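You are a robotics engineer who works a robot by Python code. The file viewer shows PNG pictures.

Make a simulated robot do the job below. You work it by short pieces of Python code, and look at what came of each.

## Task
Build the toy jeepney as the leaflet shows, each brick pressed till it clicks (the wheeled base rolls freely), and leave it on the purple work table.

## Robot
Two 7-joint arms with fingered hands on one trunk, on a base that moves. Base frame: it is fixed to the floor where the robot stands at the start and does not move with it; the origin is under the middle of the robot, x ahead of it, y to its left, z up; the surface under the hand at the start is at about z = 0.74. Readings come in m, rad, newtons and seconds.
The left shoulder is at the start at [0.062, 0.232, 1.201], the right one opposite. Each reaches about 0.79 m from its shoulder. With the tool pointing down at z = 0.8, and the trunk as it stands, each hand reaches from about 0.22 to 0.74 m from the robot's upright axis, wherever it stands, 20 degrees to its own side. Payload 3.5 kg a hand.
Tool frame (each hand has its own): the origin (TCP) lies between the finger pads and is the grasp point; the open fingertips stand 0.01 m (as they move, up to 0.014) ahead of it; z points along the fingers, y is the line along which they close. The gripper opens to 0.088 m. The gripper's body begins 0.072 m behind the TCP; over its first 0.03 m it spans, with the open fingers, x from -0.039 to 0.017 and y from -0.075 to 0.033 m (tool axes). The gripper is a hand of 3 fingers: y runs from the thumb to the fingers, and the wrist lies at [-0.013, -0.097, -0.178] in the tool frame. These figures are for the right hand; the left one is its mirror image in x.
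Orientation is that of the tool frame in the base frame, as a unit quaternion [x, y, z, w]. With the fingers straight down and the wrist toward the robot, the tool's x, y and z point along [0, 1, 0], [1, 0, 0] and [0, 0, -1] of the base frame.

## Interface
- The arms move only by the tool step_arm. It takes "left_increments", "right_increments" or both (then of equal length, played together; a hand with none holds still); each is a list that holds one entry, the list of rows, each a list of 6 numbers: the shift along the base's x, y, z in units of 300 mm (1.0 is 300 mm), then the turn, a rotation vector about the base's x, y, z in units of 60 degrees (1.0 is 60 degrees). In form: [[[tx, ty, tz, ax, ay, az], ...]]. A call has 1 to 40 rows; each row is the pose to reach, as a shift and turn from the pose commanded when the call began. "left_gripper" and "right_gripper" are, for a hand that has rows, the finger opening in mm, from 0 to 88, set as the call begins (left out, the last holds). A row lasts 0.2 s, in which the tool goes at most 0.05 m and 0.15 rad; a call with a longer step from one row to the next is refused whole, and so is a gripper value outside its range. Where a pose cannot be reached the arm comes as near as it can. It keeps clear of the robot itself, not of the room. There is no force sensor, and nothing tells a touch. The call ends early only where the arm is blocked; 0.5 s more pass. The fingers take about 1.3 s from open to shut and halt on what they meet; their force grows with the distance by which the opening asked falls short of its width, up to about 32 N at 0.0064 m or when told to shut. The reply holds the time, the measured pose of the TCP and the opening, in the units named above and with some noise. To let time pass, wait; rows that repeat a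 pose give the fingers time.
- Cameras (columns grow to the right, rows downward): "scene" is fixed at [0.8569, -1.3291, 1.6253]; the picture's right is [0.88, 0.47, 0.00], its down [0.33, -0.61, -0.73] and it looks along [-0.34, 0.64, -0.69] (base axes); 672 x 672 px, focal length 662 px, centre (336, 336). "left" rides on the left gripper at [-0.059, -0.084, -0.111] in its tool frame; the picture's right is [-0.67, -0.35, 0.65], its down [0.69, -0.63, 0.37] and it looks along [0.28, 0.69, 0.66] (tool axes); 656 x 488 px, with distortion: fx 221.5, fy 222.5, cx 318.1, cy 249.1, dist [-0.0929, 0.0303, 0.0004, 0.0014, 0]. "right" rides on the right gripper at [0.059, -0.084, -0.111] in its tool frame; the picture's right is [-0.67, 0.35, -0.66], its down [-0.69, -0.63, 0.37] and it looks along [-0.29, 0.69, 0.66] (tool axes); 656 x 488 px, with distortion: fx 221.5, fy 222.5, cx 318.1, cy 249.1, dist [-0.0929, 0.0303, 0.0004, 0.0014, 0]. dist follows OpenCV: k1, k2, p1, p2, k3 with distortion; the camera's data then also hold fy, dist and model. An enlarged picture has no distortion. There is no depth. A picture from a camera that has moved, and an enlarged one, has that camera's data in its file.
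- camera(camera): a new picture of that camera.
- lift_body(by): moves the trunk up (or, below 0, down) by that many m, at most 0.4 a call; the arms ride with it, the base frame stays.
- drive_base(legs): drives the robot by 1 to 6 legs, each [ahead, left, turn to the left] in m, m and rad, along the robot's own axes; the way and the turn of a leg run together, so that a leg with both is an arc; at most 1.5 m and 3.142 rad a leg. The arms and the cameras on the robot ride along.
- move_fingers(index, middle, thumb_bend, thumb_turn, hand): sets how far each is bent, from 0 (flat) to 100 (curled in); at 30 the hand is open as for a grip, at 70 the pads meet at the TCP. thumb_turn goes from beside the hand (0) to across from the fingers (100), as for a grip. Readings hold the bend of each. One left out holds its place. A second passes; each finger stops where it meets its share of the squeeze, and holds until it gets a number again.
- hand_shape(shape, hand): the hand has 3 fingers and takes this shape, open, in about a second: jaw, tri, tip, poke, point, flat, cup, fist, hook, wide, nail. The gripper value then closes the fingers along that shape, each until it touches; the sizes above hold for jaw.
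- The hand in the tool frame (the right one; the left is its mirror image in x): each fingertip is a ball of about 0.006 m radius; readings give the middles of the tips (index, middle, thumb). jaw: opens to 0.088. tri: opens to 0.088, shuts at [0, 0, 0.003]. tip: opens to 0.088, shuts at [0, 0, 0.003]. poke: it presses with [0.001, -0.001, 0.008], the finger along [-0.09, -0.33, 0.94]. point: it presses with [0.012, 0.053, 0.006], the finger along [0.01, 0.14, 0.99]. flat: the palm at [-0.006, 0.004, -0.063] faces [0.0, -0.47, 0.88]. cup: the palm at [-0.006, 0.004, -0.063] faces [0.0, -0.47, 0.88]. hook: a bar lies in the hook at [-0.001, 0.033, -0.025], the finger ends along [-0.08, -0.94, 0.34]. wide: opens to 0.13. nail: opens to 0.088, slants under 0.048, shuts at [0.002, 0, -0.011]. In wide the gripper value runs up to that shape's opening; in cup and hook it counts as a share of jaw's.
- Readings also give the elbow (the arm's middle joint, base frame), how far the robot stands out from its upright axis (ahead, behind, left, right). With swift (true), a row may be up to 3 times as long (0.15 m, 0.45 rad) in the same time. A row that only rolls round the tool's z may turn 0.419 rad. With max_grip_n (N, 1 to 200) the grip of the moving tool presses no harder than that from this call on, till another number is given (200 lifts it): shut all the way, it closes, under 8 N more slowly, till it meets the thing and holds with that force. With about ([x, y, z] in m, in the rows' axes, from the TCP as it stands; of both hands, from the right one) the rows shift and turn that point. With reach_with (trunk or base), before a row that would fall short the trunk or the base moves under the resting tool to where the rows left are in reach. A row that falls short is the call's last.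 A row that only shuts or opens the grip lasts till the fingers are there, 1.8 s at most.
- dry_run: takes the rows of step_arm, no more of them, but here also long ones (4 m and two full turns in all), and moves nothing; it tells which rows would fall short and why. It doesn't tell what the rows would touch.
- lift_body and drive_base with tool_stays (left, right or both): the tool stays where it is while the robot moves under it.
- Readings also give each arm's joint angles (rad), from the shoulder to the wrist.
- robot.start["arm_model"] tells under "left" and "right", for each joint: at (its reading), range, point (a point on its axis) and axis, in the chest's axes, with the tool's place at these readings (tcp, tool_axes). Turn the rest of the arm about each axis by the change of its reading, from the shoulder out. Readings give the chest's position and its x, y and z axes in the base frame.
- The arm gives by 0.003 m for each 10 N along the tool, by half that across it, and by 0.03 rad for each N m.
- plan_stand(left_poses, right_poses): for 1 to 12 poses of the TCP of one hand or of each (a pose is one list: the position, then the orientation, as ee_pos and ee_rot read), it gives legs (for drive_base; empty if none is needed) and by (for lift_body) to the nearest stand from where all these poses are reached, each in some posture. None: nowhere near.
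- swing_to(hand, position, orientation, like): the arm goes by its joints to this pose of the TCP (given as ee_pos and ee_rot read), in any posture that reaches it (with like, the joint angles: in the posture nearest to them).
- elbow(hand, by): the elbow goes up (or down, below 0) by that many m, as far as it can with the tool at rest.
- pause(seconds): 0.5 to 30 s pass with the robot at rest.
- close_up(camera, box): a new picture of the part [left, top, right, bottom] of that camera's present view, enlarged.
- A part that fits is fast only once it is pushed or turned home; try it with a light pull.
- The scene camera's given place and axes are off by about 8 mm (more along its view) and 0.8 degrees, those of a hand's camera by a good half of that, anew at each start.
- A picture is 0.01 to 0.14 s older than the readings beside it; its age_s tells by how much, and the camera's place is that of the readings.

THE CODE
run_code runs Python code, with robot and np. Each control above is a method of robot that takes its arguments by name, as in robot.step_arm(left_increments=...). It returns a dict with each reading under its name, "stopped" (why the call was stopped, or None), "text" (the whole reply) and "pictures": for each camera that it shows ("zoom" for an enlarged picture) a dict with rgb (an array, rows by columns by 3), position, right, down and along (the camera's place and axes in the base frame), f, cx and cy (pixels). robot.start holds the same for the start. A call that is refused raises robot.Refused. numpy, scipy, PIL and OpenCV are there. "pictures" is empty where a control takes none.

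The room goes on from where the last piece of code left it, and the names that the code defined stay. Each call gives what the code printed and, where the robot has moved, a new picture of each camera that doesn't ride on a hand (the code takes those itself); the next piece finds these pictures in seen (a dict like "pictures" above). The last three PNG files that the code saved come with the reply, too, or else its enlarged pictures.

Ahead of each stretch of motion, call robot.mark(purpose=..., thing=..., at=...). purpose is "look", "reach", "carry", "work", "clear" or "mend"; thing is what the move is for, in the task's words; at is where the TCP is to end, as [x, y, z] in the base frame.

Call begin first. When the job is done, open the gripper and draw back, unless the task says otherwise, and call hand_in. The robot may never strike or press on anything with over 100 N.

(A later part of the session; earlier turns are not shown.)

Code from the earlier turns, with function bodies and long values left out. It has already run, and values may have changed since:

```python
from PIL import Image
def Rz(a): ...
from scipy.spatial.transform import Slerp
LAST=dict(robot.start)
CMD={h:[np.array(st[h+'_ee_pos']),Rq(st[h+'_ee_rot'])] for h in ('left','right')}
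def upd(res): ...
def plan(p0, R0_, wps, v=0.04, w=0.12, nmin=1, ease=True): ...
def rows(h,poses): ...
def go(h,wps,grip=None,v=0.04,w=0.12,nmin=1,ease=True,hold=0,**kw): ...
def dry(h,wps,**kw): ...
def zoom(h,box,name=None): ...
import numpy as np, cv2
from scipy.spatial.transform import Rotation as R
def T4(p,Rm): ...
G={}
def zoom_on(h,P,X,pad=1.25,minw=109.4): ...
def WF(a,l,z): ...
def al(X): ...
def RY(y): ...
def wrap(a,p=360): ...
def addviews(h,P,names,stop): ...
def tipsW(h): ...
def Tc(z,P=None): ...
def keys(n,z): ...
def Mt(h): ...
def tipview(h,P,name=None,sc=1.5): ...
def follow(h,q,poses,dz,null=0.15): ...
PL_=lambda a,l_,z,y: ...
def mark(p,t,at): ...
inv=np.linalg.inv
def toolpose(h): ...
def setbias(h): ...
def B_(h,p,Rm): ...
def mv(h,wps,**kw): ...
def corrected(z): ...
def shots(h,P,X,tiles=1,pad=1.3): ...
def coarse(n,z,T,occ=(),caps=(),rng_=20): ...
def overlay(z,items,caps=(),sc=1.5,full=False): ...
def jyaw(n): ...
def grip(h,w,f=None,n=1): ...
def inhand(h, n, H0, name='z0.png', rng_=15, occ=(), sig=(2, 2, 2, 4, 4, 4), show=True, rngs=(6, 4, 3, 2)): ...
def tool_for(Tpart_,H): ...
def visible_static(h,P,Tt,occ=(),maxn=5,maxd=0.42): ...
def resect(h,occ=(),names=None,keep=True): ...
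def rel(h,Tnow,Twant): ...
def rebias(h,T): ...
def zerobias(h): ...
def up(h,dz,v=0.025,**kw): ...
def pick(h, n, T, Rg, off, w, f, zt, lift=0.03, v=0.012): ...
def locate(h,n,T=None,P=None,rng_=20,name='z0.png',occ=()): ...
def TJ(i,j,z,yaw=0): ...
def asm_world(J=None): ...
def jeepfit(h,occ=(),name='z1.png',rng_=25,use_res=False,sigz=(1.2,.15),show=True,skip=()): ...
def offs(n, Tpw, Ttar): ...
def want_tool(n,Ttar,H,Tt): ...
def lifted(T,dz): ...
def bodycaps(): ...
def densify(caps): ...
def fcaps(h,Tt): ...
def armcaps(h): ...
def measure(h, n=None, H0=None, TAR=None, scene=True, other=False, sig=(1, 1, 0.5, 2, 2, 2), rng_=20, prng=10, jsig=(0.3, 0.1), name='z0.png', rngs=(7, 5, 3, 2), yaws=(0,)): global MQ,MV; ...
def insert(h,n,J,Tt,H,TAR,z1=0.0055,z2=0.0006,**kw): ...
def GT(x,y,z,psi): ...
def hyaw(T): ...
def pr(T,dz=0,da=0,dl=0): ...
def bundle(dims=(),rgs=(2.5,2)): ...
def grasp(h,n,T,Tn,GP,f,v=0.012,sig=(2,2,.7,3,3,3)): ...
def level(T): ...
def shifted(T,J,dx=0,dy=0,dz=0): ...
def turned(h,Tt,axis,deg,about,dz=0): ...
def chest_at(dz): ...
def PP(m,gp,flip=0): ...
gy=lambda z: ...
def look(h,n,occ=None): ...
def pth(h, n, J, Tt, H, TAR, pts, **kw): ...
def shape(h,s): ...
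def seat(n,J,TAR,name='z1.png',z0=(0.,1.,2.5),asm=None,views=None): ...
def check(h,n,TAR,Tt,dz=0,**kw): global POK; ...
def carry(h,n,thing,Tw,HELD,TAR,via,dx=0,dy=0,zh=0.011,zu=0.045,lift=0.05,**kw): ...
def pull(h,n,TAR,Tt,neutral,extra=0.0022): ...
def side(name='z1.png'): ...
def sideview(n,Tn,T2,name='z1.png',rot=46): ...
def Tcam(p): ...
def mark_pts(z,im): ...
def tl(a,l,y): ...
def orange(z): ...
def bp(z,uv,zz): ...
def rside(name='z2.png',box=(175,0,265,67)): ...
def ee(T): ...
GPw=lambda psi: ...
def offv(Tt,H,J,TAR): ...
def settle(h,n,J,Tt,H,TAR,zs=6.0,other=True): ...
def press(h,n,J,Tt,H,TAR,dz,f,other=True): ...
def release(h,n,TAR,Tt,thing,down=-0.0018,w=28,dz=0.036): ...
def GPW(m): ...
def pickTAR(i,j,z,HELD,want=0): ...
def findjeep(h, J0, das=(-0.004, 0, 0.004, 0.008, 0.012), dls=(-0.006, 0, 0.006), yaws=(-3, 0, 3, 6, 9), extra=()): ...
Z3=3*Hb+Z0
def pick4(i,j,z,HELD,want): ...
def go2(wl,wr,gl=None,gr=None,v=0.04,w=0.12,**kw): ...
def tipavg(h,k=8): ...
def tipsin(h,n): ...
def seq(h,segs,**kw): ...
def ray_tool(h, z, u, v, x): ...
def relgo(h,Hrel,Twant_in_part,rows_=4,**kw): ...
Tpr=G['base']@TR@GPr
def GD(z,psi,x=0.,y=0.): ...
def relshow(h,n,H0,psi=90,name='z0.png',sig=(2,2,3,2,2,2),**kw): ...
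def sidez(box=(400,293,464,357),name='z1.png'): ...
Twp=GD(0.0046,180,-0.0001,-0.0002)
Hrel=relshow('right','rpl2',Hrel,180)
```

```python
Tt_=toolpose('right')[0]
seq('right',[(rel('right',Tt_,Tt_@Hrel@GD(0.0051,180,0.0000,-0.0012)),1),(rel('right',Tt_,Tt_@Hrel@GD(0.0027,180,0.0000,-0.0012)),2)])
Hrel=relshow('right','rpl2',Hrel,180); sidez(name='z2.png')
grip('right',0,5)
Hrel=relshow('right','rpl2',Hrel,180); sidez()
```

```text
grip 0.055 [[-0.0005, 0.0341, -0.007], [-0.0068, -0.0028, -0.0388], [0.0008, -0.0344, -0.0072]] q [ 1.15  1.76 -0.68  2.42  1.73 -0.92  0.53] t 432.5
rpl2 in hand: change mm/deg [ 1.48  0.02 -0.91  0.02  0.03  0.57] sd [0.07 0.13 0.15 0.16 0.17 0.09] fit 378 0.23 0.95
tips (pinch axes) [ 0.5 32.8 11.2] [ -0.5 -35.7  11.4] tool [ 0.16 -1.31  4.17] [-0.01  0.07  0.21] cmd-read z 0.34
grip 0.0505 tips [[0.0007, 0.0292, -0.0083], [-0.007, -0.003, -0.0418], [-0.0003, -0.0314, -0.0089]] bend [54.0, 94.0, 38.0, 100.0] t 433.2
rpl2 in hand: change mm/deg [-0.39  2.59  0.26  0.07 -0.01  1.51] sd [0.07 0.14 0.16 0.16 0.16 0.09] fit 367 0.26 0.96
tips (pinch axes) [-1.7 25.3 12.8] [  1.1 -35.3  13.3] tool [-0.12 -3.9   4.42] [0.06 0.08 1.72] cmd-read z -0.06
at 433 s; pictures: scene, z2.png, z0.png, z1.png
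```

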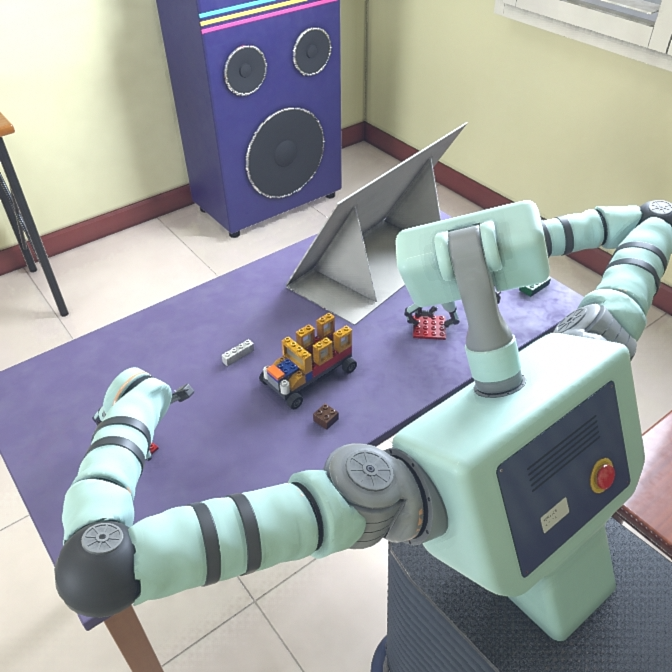

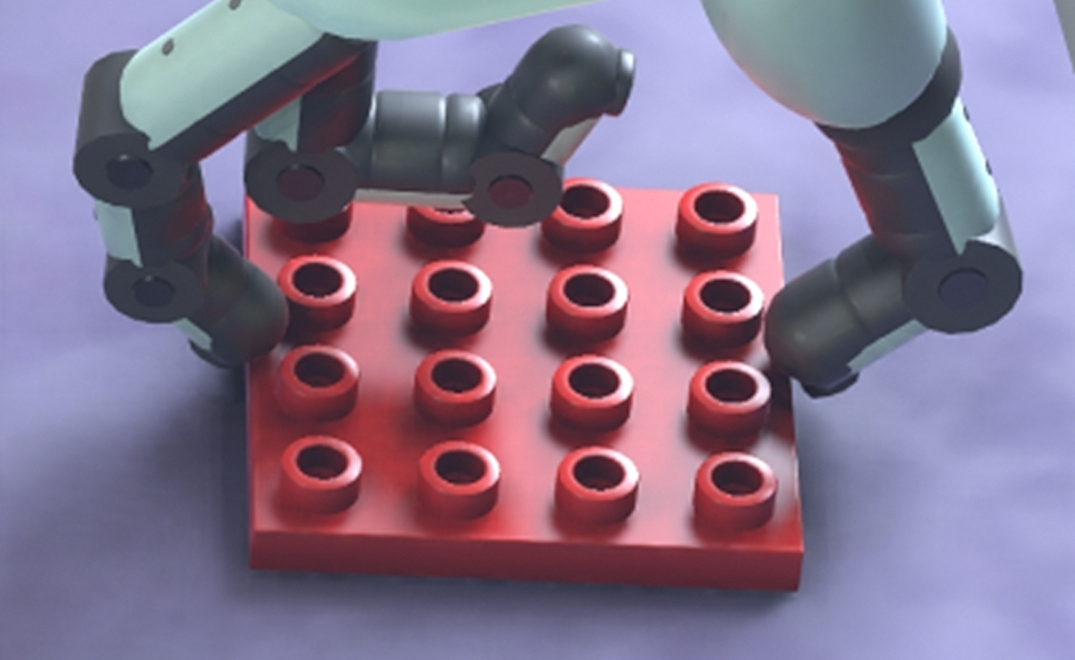

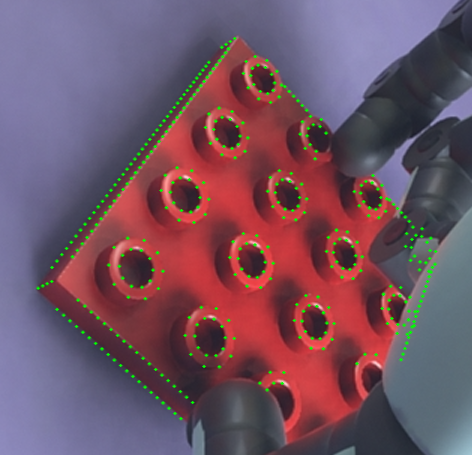

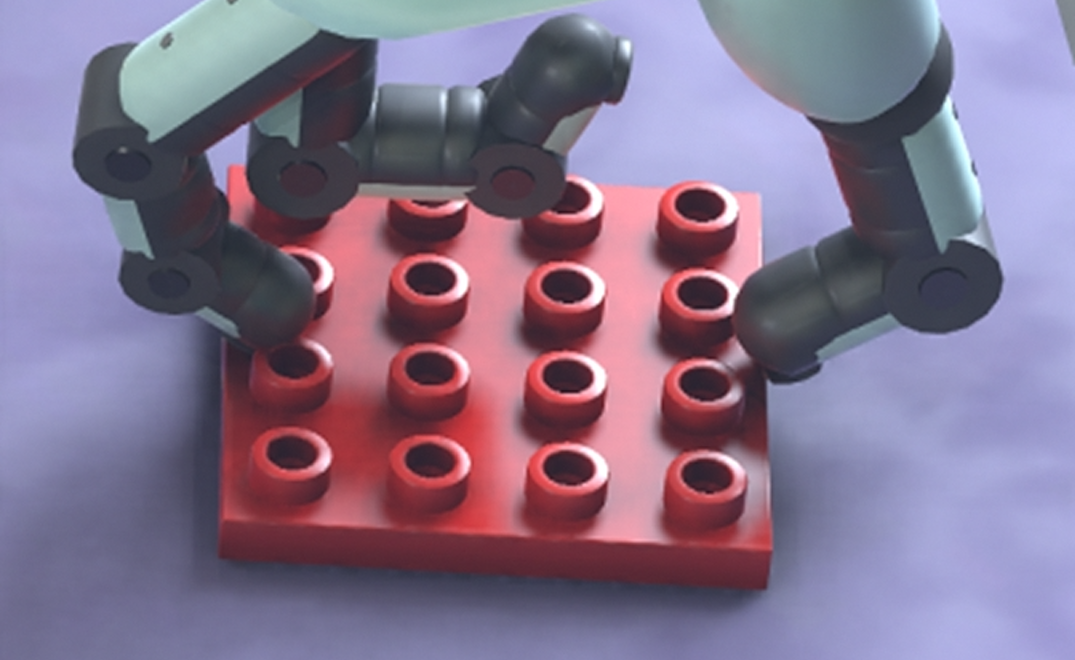

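```python
def GD2(psi,x,y,z,tilt=0.): return T4([0,0,0],Rz(psi-90))@T4(np.array([x,y,z])*1e-3,R.from_euler('x',tilt,degrees=True).as_matrix())@GT(0,0,0,90)
mark('mend','red 4x4 plate',CMD['right'][0])
p0,R0c=CMD['right']
seq('right',[((p0+[0,0,0.002],R0c),2),((p0+[0,0,0.011],R0c),2)],right_gripper=55.,max_grip_n=30.)
Hrel=relshow('right','rpl2',Hrel@T4([0,0,-0.009],np.eye(3)),180,sig=(3,3,3,2,2,3))
Twp=GD2(180,0.5,8.5,12.5,-3)
relgo('right',Hrel,Twp,3,right_gripper=43.)
Hrel=relshow('right','rpl2',inv(Twp),180); sidez()
```

```text
grip 0.0561 [[-0.0005, 0.0345, -0.0061], [-0.007, -0.0026, -0.0396], [-0.0003, -0.0338, -0.0077]] q [ 1.17  1.77 -0.67  2.42  1.78 -0.94  0.53] t 434.4
rpl2 in hand: change mm/deg [-0.8  -1.61  0.69 -0.1   0.04 -0.96] sd [0.07 0.12 0.16 0.16 0.14 0.08] fit 409 0.23 0.98
tips (pinch axes) [-1.  32.2 20.2] [ -0.3 -36.1  21.8] tool [-1.02 -2.29 14.12] [-0.04  0.04  0.77] cmd-read z 0.54
grip 0.0429 [[0.0005, 0.0272, -0.0102], [-0.0076, -0.0028, -0.0402], [-0.0001, -0.028, -0.0122]] q [ 1.25  1.66 -0.7   2.38  1.79 -1.1   0.63] t 435.5
rpl2 in hand: change mm/deg [ 0.08 -1.   -0.66 -0.07 -0.02  0.  ] sd [0.06 0.09 0.14 0.16 0.17 0.08] fit 433 0.23 0.98
tips (pinch axes) [ 0.1 37.2 20.5] [  0.7 -17.8  25.5] tool [ 0.59  9.47 11.77] [-3.07  0.02  0.  ] cmd-read z 1.32
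at 435 s; pictures: scene, z0.png, z1.png
```

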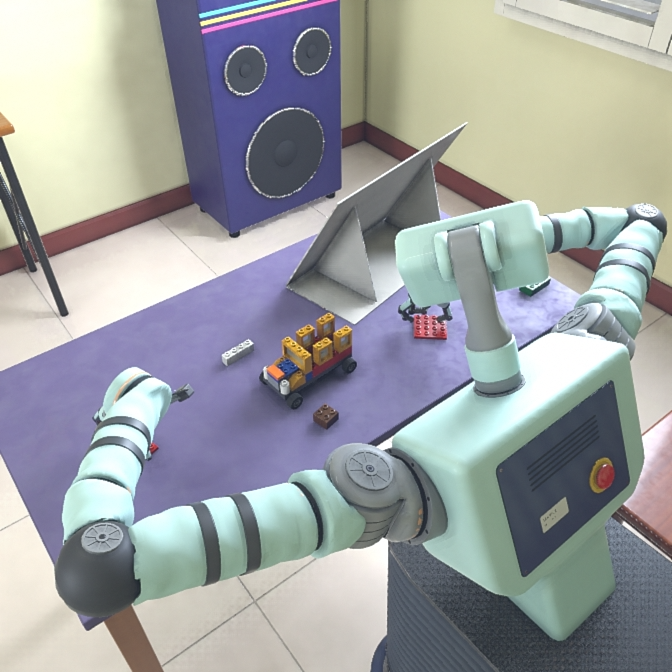

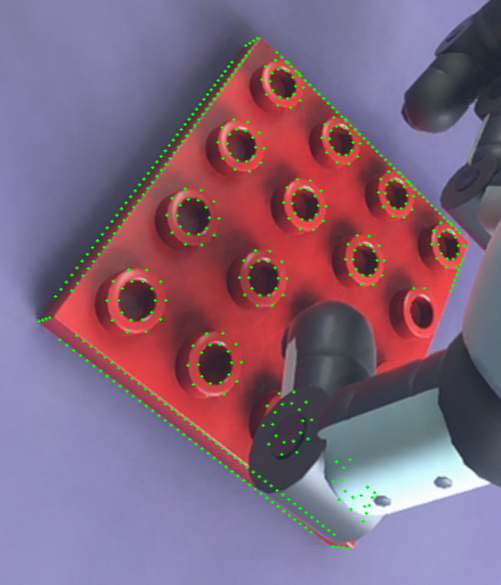

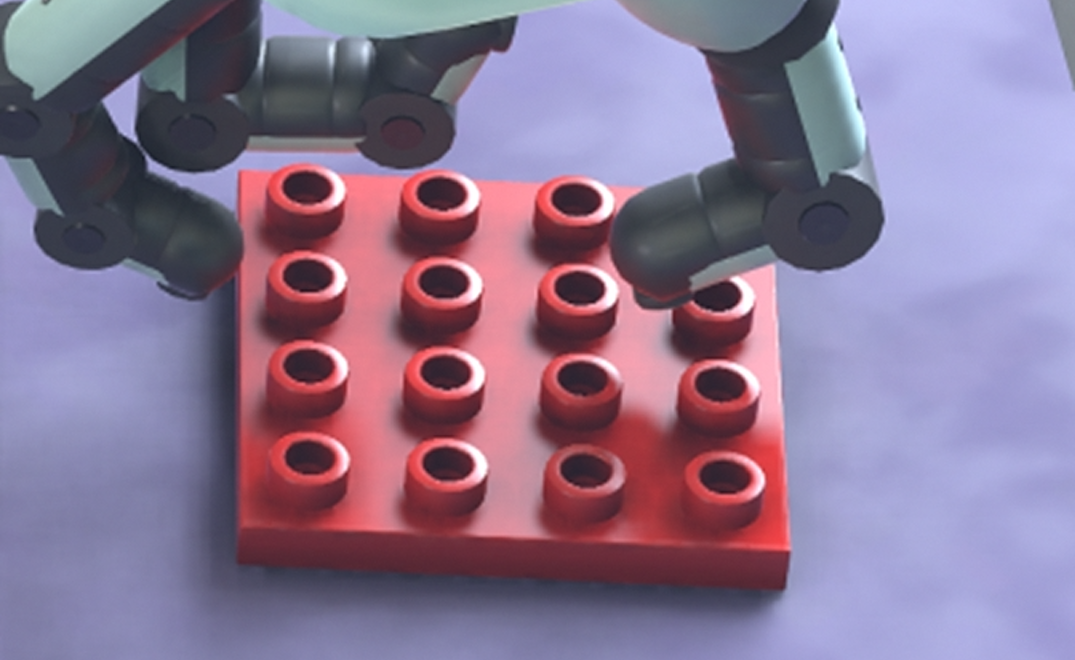

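```python
Twp=GD2(180,0.3,9.0,1.6,-2.2)
relgo('right',Hrel,Twp,4)
Hrel=relshow('right','rpl2',inv(Twp),180); sidez(name='z2.png')
```

```text
grip 0.0434 [[0.0001, 0.028, -0.0098], [-0.0076, -0.0028, -0.0402], [0.001, -0.0285, -0.0119]] q [ 1.2   1.67 -0.7   2.39  1.74 -1.05  0.61] t 436.6
rpl2 in hand: change mm/deg [ 0.24  0.76  1.25  0.09 -0.18 -0.05] sd [0.06 0.1  0.14 0.17 0.19 0.08] fit 380 0.29 0.97
tips (pinch axes) [ 0.5 36.6 11.6] [ -0.4 -19.8  15.8] tool [0.55 8.29 2.89] [-2.11  0.18 -0.05] cmd-read z 1.15
at 437 s; pictures: scene, z0.png, z2.png
```

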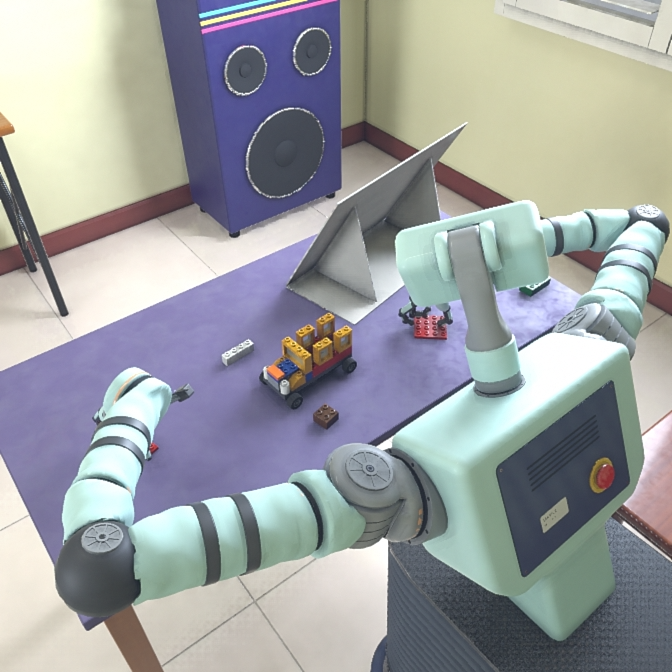

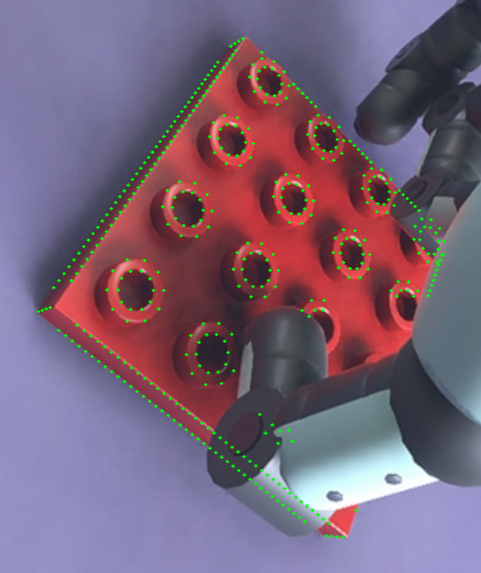

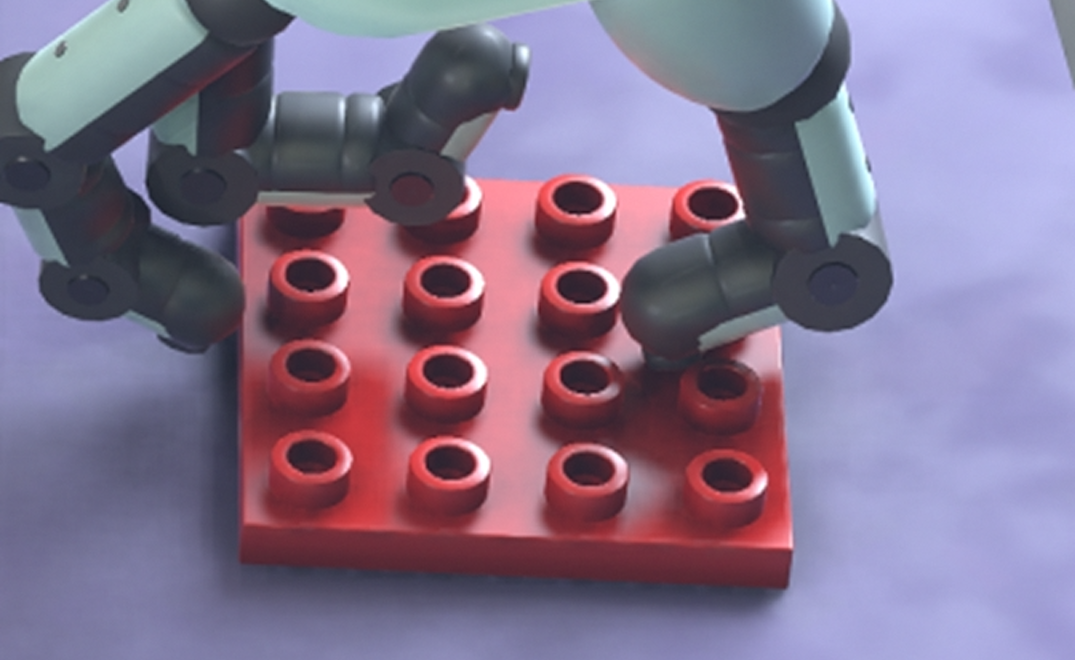

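```python
Twp=GD2(180,0.3,9.8,1.4,-2.4)
relgo('right',Hrel,Twp,2)
Hrel=relshow('right','rpl2',Hrel,180); sidez(name='z2.png')
grip('right',0,5)
Hrel=relshow('right','rpl2',Hrel,180,sig=(3,3,3,2,2,3)); sidez()
```

```text
grip 0.0434 [[0.0001, 0.028, -0.0098], [-0.0076, -0.0028, -0.0402], [-0.0004, -0.0279, -0.0121]] q [ 1.22  1.66 -0.7   2.38  1.74 -1.07  0.63] t 437.2
rpl2 in hand: change mm/deg [-0.62 -1.53 -1.86 -0.54 -0.01  0.23] sd [0.06 0.09 0.13 0.16 0.19 0.08] fit 373 0.29 0.95
tips (pinch axes) [-0.3 38.1  9.4] [  0.4 -17.6  14.3] tool [-0.11  9.73  0.88] [-2.65  0.2   0.18] cmd-read z 0.37
grip 0.0369 tips [[0.0008, 0.0237, -0.0105], [-0.0083, -0.0039, -0.0428], [0.0005, -0.0255, -0.0111]] bend [63.0, 96.0, 40.0, 100.0] t 438.3
rpl2 in hand: change mm/deg [ 0.53 -0.17  0.14  0.01  0.06  0.13] sd [0.06 0.09 0.13 0.16 0.18 0.08] fit 368 0.28 0.95
tips (pinch axes) [-0.5 34.1 10.4] [  0.1 -15.1  13.3] tool [0.4  9.91 1.01] [-2.64  0.15  0.31] cmd-read z 0.27
at 438 s; pictures: scene, z2.png, z0.png, z1.png
```

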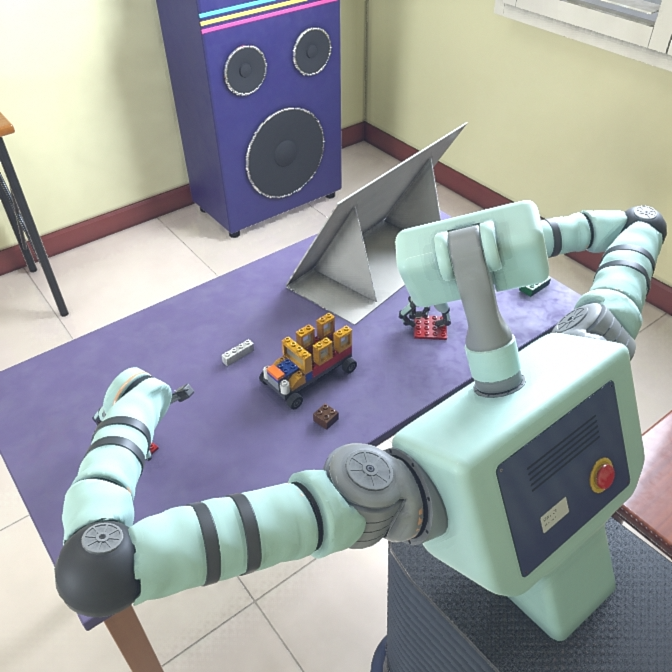

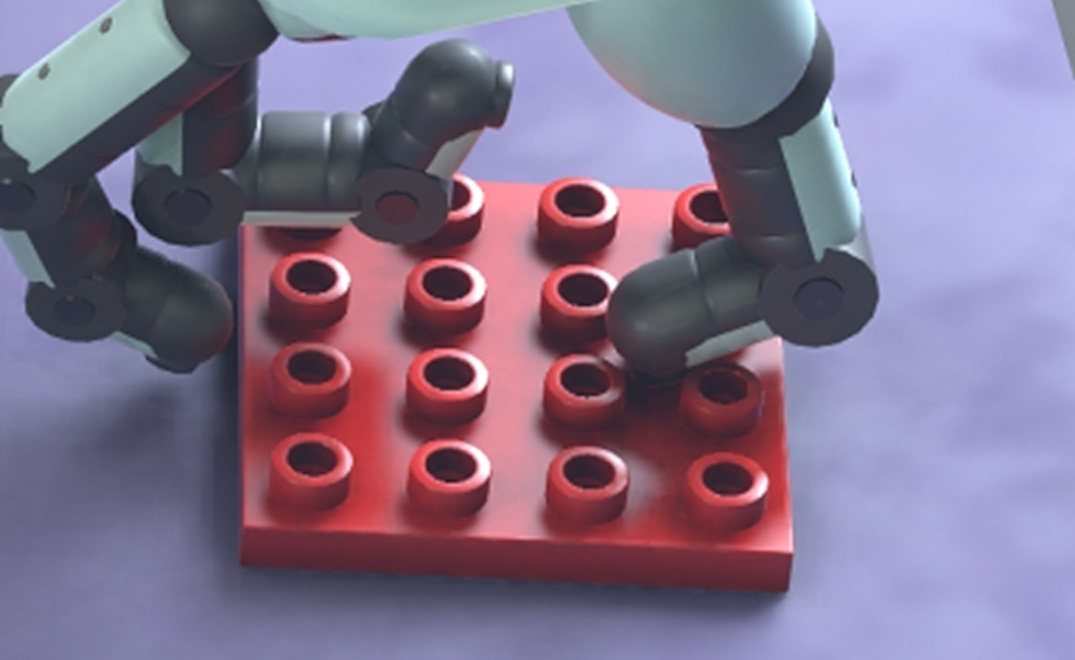

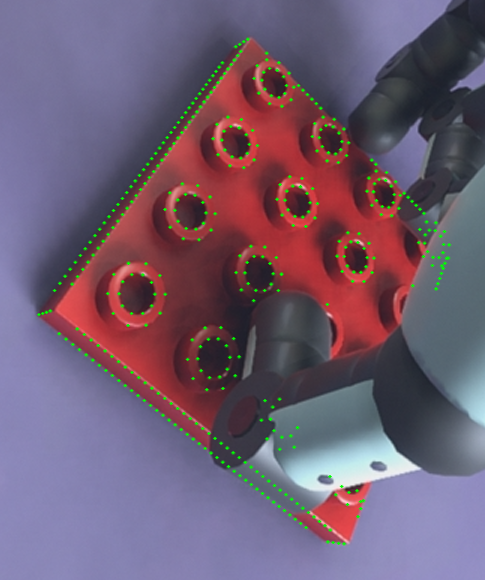

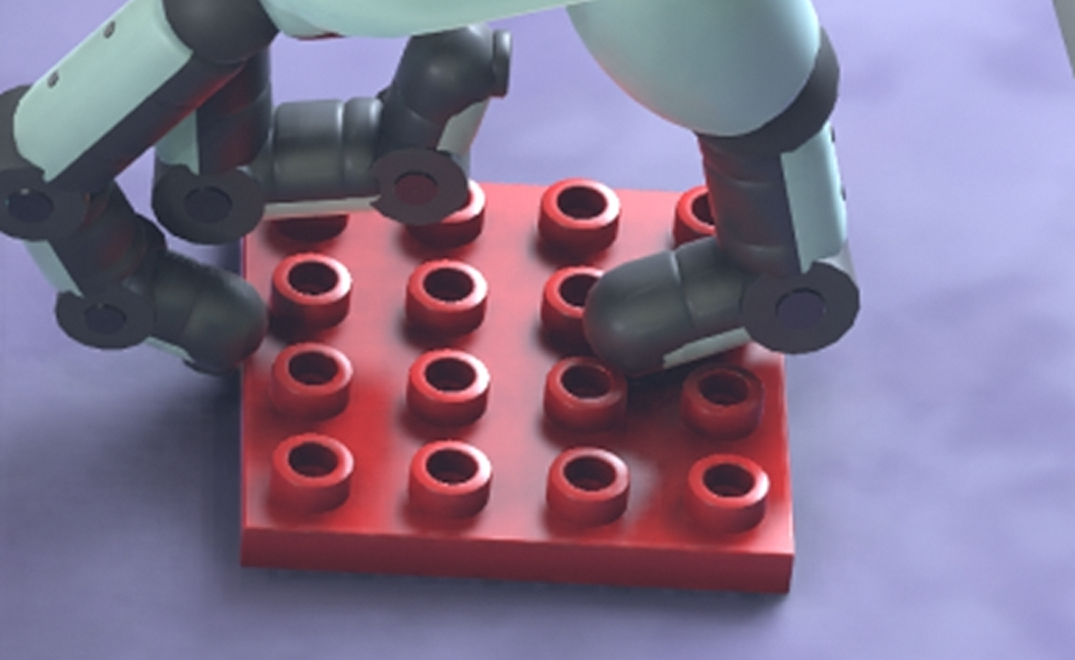

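```python
Twp=GD2(180,0.4,9.6,1.9,-1.4)
relgo('right',Hrel,Twp,3)
Hrel=relshow('right','rpl2',Hrel,180,sig=(3,3,3,3,3,3)); sidez()
```

```text
grip 0.036 [[0.0008, 0.0237, -0.0105], [-0.0084, -0.0028, -0.0472], [0.0016, -0.0252, -0.0117]] q [ 1.2   1.67 -0.69  2.4   1.72 -1.04  0.63] t 439.1
rpl2 in hand: change mm/deg [0.59 0.06 0.25 0.26 0.24 1.03] sd [0.06 0.09 0.13 0.15 0.18 0.08] fit 380 0.3 0.94
tips (pinch axes) [-0.6 34.  10.8] [ -0.2 -14.8  14. ] tool [0.82 9.89 1.32] [-2.37 -0.07  1.35] cmd-read z 0.95
at 439 s; pictures: scene, z0.png, z1.png
```

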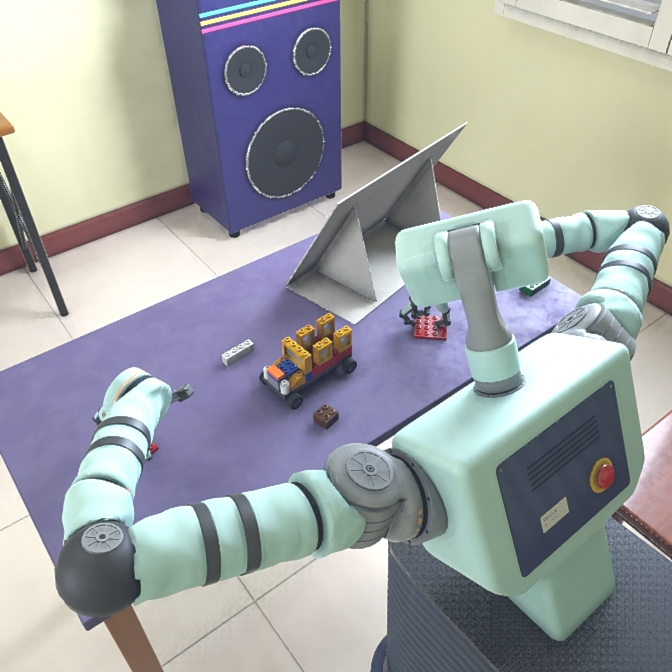

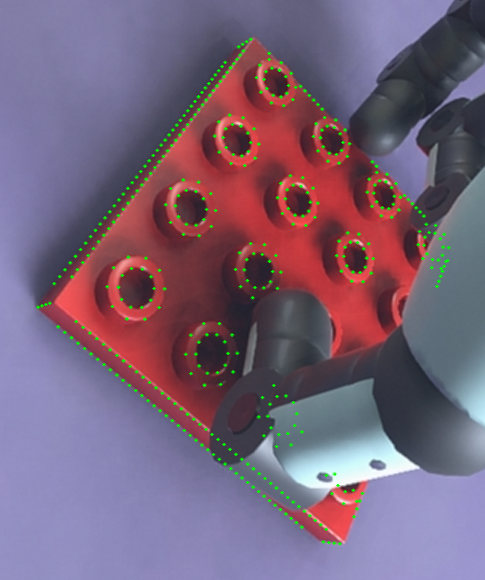

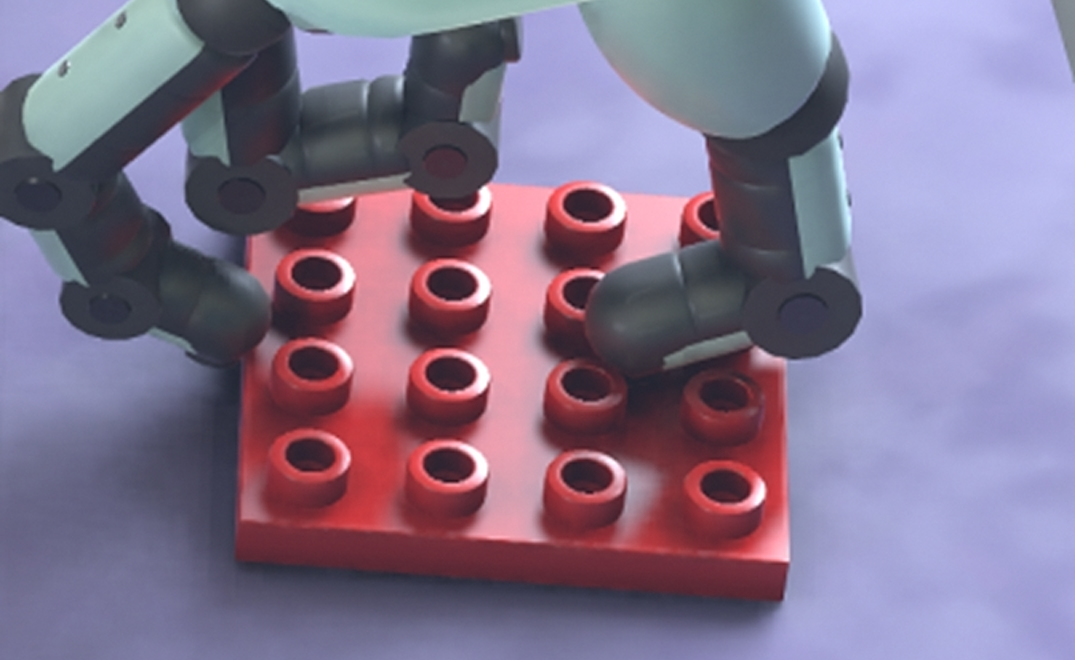

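```python
mark('carry','red 4x4 plate',Tpr[:3,3])
p0,R0c=CMD['right']
seq('right',[((p0+[0,0,0.004],R0c),3),((p0+[0,0,0.010],R0c),3)])
H=relshow('right','rpl2',Hrel,180,sig=(3,3,4,6,6,5)); sidez()
print('plate z',(toolpose('right')[0]@H)[2,3])
```

```text
grip 0.0359 [[0.0008, 0.0228, -0.01], [-0.0084, -0.0028, -0.0472], [0.0016, -0.0252, -0.0117]] q [ 1.22  1.68 -0.68  2.4   1.76 -1.06  0.63] t 440.7
rpl2 in hand: change mm/deg [ 0.41 -0.04  0.04  0.08  2.03  0.53] sd [0.06 0.08 0.12 0.15 0.16 0.08] fit 381 0.29 0.94
tips (pinch axes) [-0.7 33.1 10.5] [ -0.  -14.8  14.1] tool [1.18 9.95 1.42] [-2.27 -2.08  1.92] cmd-read z 1.25
plate z 0.7497555037095938
at 441 s; pictures: scene, z0.png, z1.png
```

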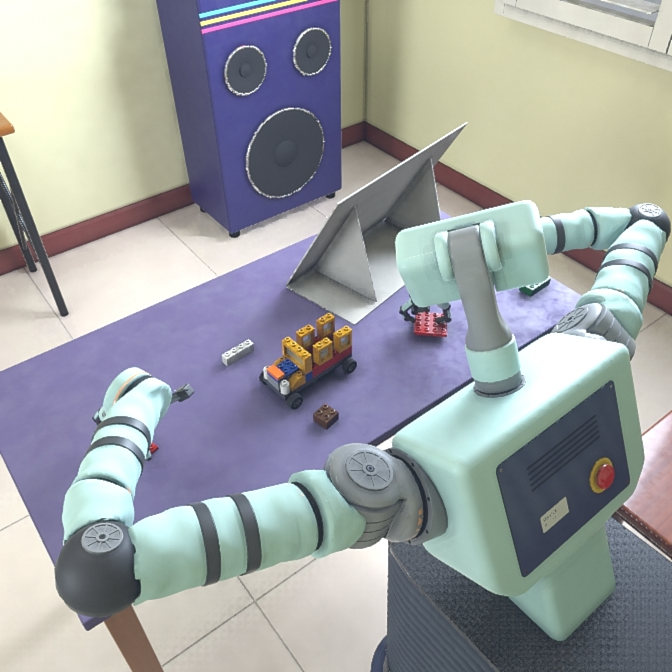

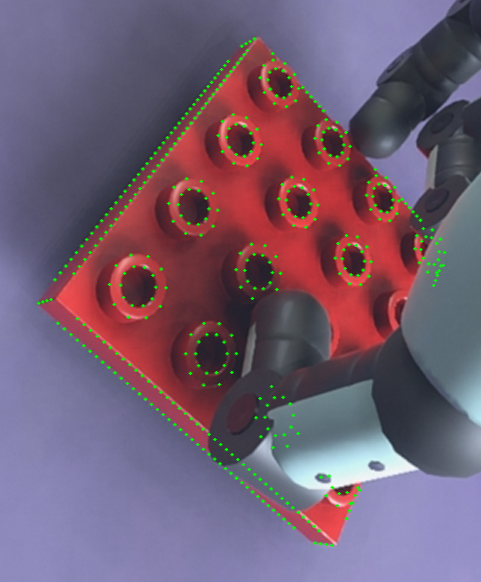

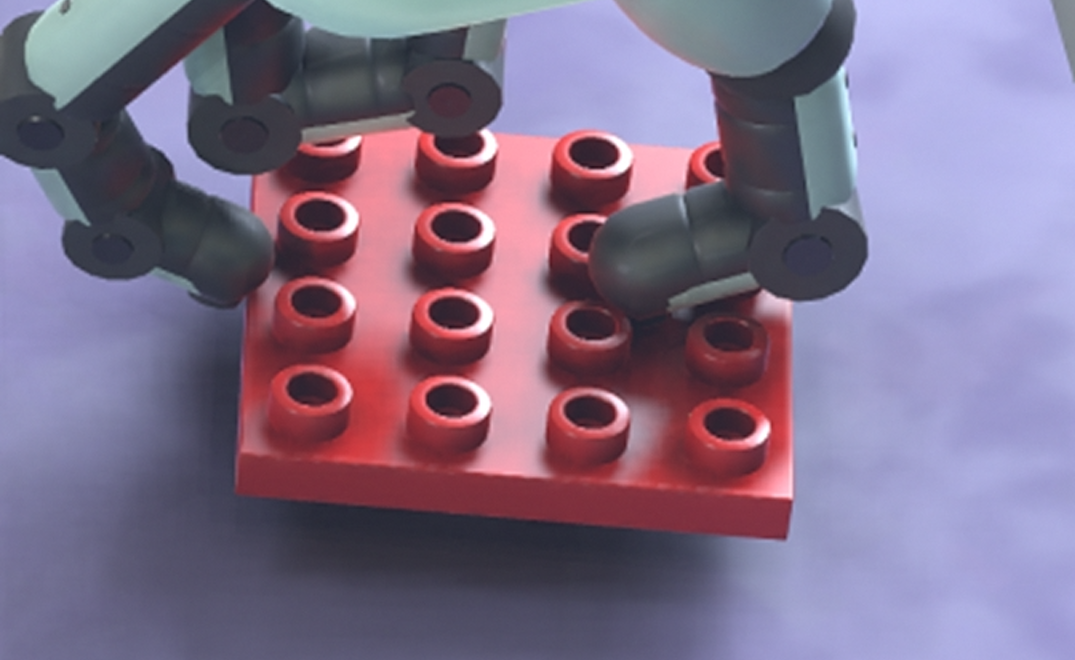

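```python
TR=pick4(1.5,1.5,Z3,H,0); Tpr=G['base']@TR@inv(H); print(hyaw(Tpr),al(Tpr[:3,3]))
Tt_=toolpose('right')[0]
Tmid=T4(WF(0.415,-0.115,0.757),Rz(22)@(G['base']@TR)[:3,:3])@inv(H)
print(dry('right',[pr(Tmid),pr(Tpr,0.03,-0.015,-0.10),pr(Tpr,0.03),pr(Tpr)]))
go('right',[rel('right',Tt_,Tmid)],v=0.02,w=0.07)
H=relshow('right','rpl2',H,180,sig=(3,3,4,6,6,5)); print(LAST['clock'],np.round(LAST['right_joint angles'],2))
```

```text
5.508748088339956 [0.45604263 0.01050895 0.83082442]
every row is in reach
right at [ 0.4779 -0.466   0.7599] err mm [0.8 0.3 0. ] deg [0.01 0.17 0.39] grip 0.0353
rpl2 in hand: change mm/deg [-0.88  0.27  0.84  0.61  3.08  0.97] sd [0.06 0.09 0.13 0.15 0.17 0.08] fit 380 0.25 0.94
tips (pinch axes) [-2.7 32.7 11.6] [ -1.2 -15.2  14.6] tool [0.14 9.7  2.37] [-1.62 -5.13  2.96] cmd-read z -0.02
442.5 [ 1.6   1.23 -0.93  2.4   1.58 -1.68  1.57]
at 443 s; pictures: scene, z0.png
```

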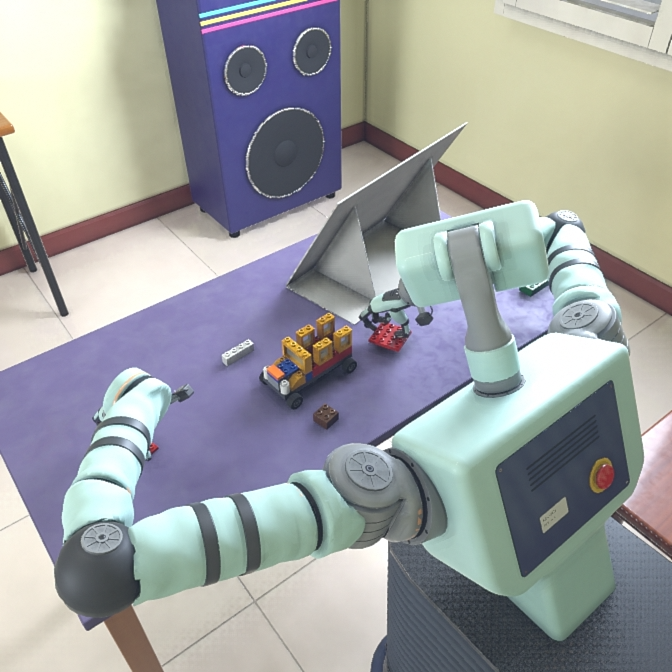

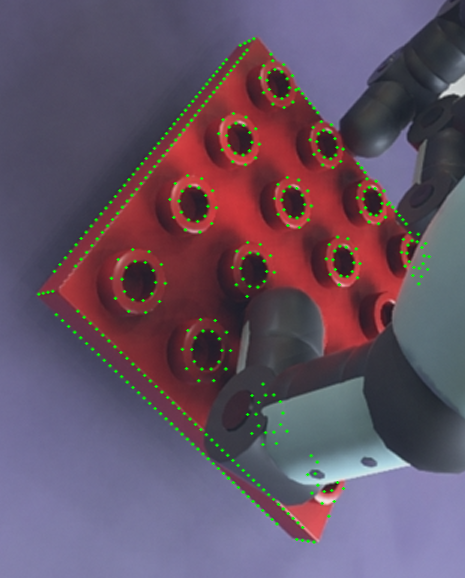

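```python
z=zoom('scene',(355,300,419,364)); Image.fromarray(cv2.resize(z['rgb'],None,fx=1.5,fy=1.5,interpolation=cv2.INTER_CUBIC)).save('z1.png')
Tt_,P_=toolpose('right'); X=tipsW('right')[[0,2]]
z=zoom_on('right',P_,np.r_[X+.012,X-.012],1.0); Image.fromarray(cv2.resize(z['rgb'],None,fx=1.5,fy=1.5)).save('z2.png')
H2=relshow('right','rpl2',H,180,sig=(3,3,4,6,6,5))
```

```text
rpl2 in hand: change mm/deg [-0.    0.02  0.03 -0.04  0.04  0.01] sd [0.06 0.09 0.13 0.15 0.17 0.08] fit 382 0.25 0.93
tips (pinch axes) [-2.7 32.7 11.6] [ -1.2 -15.3  14.7] tool [0.13 9.67 2.39] [-1.67 -5.17  2.97] cmd-read z -0.02
at 443 s; pictures: z1.png, z2.png, z0.png
```

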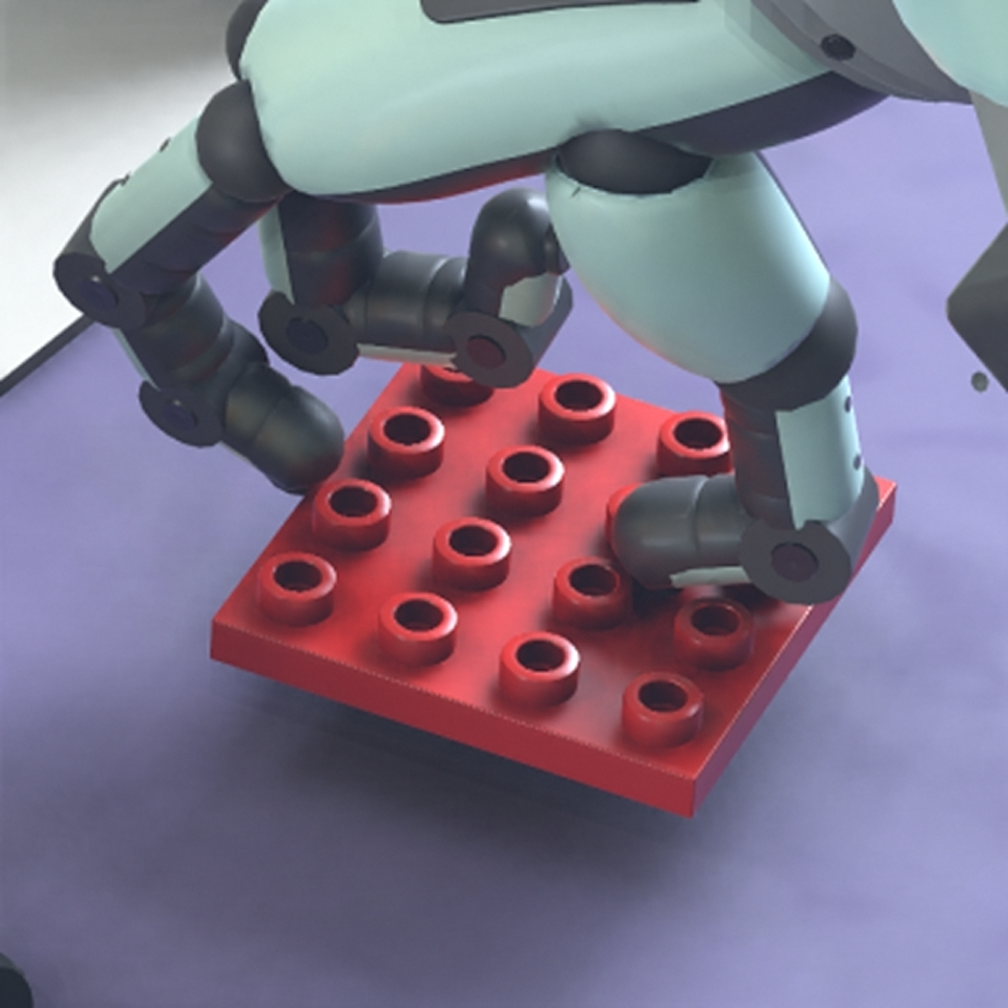

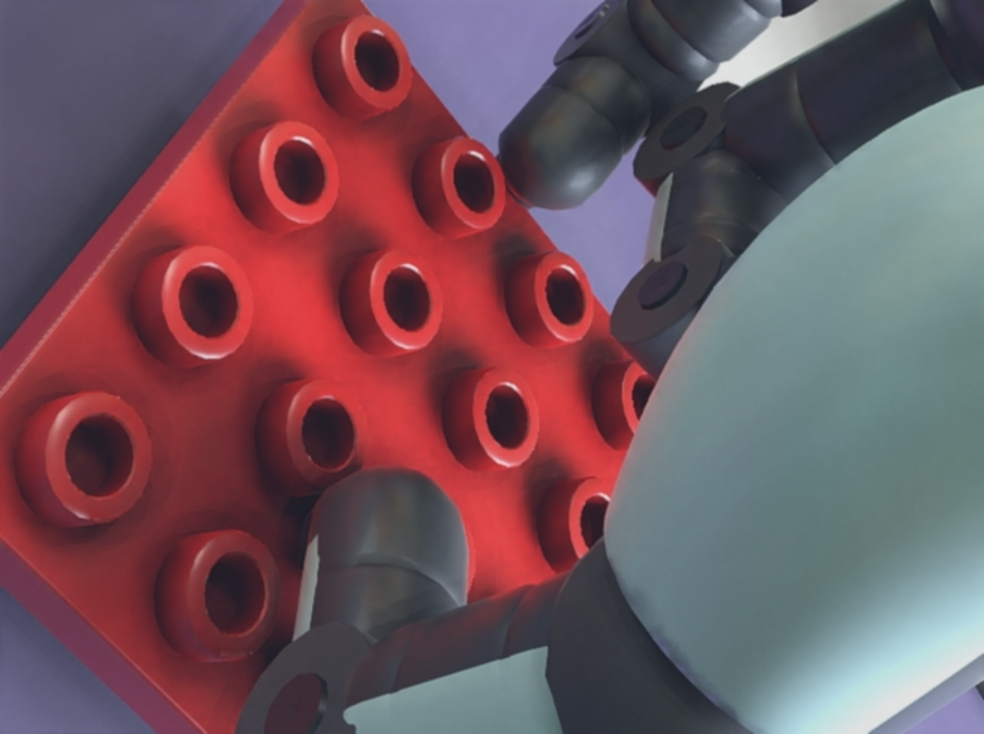

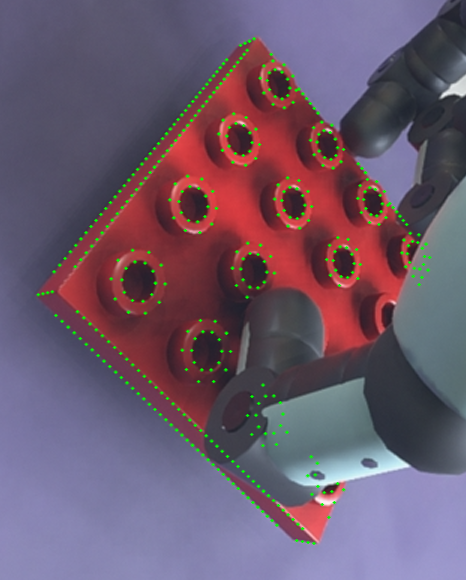

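```python
H=H2
Tt_=toolpose('right')[0]
Tmid=T4(WF(0.42,-0.078,0.748),Rz(8)@(G['base']@TR)[:3,:3])@inv(H)
seq('right',[(rel('right',Tt_,Tmid),6)])
H=relshow('right','rpl2',H,180,sig=(3,3,4,6,6,5)); print(LAST['clock'],np.round(LAST['right_joint angles'],2))
Tp_=toolpose('right')[0]@H; print(al(Tp_[:3,3]),np.degrees(Tp_[2,:2]))
```

```text
grip 0.0353 [[0.0008, 0.0228, -0.01], [-0.008, -0.003, -0.0462], [0.0016, -0.0252, -0.0117]] q [ 1.8   1.01 -1.14  2.33  1.63 -1.99  2.05] t 444.2
rpl2 in hand: change mm/deg [-0.   -0.01  0.04 -0.02  0.52 -0.01] sd [0.06 0.09 0.13 0.15 0.17 0.08] fit 384 0.2 0.96
tips (pinch axes) [-2.8 32.7 11.6] [ -1.4 -15.2  14.7] tool [0.13 9.69 2.43] [-1.67 -5.69  2.97] cmd-read z 1.66
444.2 [ 1.8   1.01 -1.14  2.33  1.63 -1.99  2.05]
[ 0.42149057 -0.077704    0.74885683] [ 0.25968243 -0.30711712]
at 444 s; pictures: scene, z0.png
```

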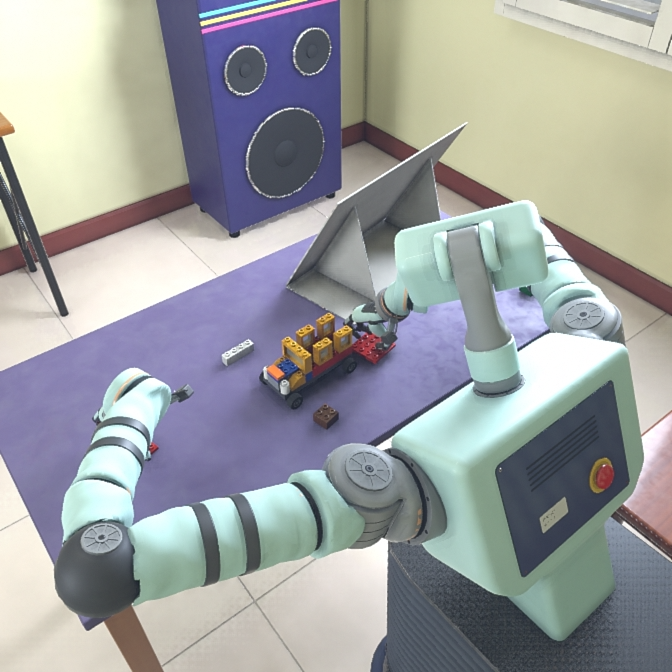

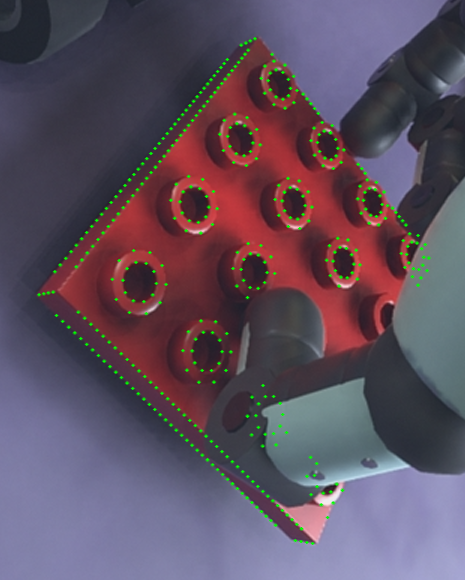

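```python
def smooth(h,wps,N,**kw):
    # rounded polyline through wps (commanded poses) with a smooth speed profile, N rows
    fine=plan(*CMD[h],wps,0.001,0.005,ease=False); fine=[tuple(CMD[h])]+fine
    Pp=np.array([p for p,_ in fine]); k=int(kw.pop('round_',10))
    if len(wps)>1 and k>0:
        ext=np.r_[2*Pp[0]-Pp[k:0:-1],Pp,2*Pp[-1]-Pp[-2:-k-2:-1]]; ker=np.hanning(2*k+3)[1:-1]; ker/=ker.sum()
        Pp=np.c_[[np.convolve(ext[:,i],ker,'valid') for i in range(3)]].T
    t=np.arange(1,N+1)/N; a=0.25
    s=np.where(t<a,t**2/(2*a),np.where(t>1-a,1-a-(1-t)**2/(2*a),t-a/2))/(1-a)
    u=s*(len(fine)-1); sl=Slerp(np.arange(len(fine)),R.from_matrix(np.array([r_ for _,r_ in fine])))
    ps=[(np.array([np.interp(x,np.arange(len(fine)),Pp[:,i]) for i in range(3)]),sl(min(x,len(fine)-1)).as_matrix()) for x in u]
    res=upd(robot.step_arm(**{h+'_increments':[rows(h,ps)]},**kw)); CMD[h]=[ps[-1][0].copy(),ps[-1][1].copy()]
    if res.get('stopped'): print(res['text'])
    print('grip',LAST[h+'_grip_width'],'q',np.round(LAST[h+'_joint angles'],2),'t',LAST['clock']); return res
n='rpl2'; TAR=TR; Jb=G['base']; Tt_=toolpose('right')[0]
Tq=Jb@TAR
W1=T4(WF(0.435,-0.070,0.843),Rz(3)@Tq[:3,:3])@inv(H); W2=lifted(Tq,0.0125)@inv(H)
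wps=[rel('right',Tt_,W1),rel('right',Tt_,W2)]
t=dry('right',wps+[rel('right',Tt_,Tq@inv(H))]); print(t); assert 'every' in t
mark('carry','red 4x4 plate',(Tq@inv(H))[:3,3])
smooth('right',wps,20)
H=relshow('right','rpl2',H,180,sig=(3,3,4,6,6,5),name='z1.png')
J,Tt,H=measure('right',n,H,TAR,name='z0.png',sig=(1,1,1,2,2,2))
```

```text
every row is in reach
grip 0.0351 q [ 2.2   0.76 -1.23  1.97  1.96 -2.12  2.25] t 448.3
rpl2 in hand: change mm/deg [-0.03  0.01  0.07  0.16  0.06 -0.02] sd [0.06 0.09 0.13 0.15 0.17 0.08] fit 389 0.25 0.95
tips (pinch axes) [-2.8 32.6 11.7] [ -1.4 -15.3  14.7] tool [0.1  9.68 2.53] [-1.51 -5.75  2.96] cmd-read z 0.35
jeep [0.4432 0.0589 0.7716] yaw 93.62 moved [ 0.2  -0.1  -0.1  -0.02  0.14 -0.  ] q [0.84 0.82] |  rj:841/874,0.28 rj:1504/1595,0.35 rj:1423/1544,0.36 rp:386/434,0.25 sj:2113/2246,0.28 sp:401/471,0.26
   tool [0.456  0.0115 0.8439] cmd-true [0.68 2.18 2.24] cmd-read [-1.15  2.72  0.35]
   in hand [ 0.94 -9.66  2.6 ] change [ 0.07 -0.07 -0.13  0.06  0.19 -0.04] sd [0.06 0.07 0.11 0.1  0.11 0.07]
   >> rpl2 off mm [ 0.15 -0.09 12.21] deg [-0.22 -0.   -0.06]
at 448 s; pictures: scene, z1.png, z0.png
```

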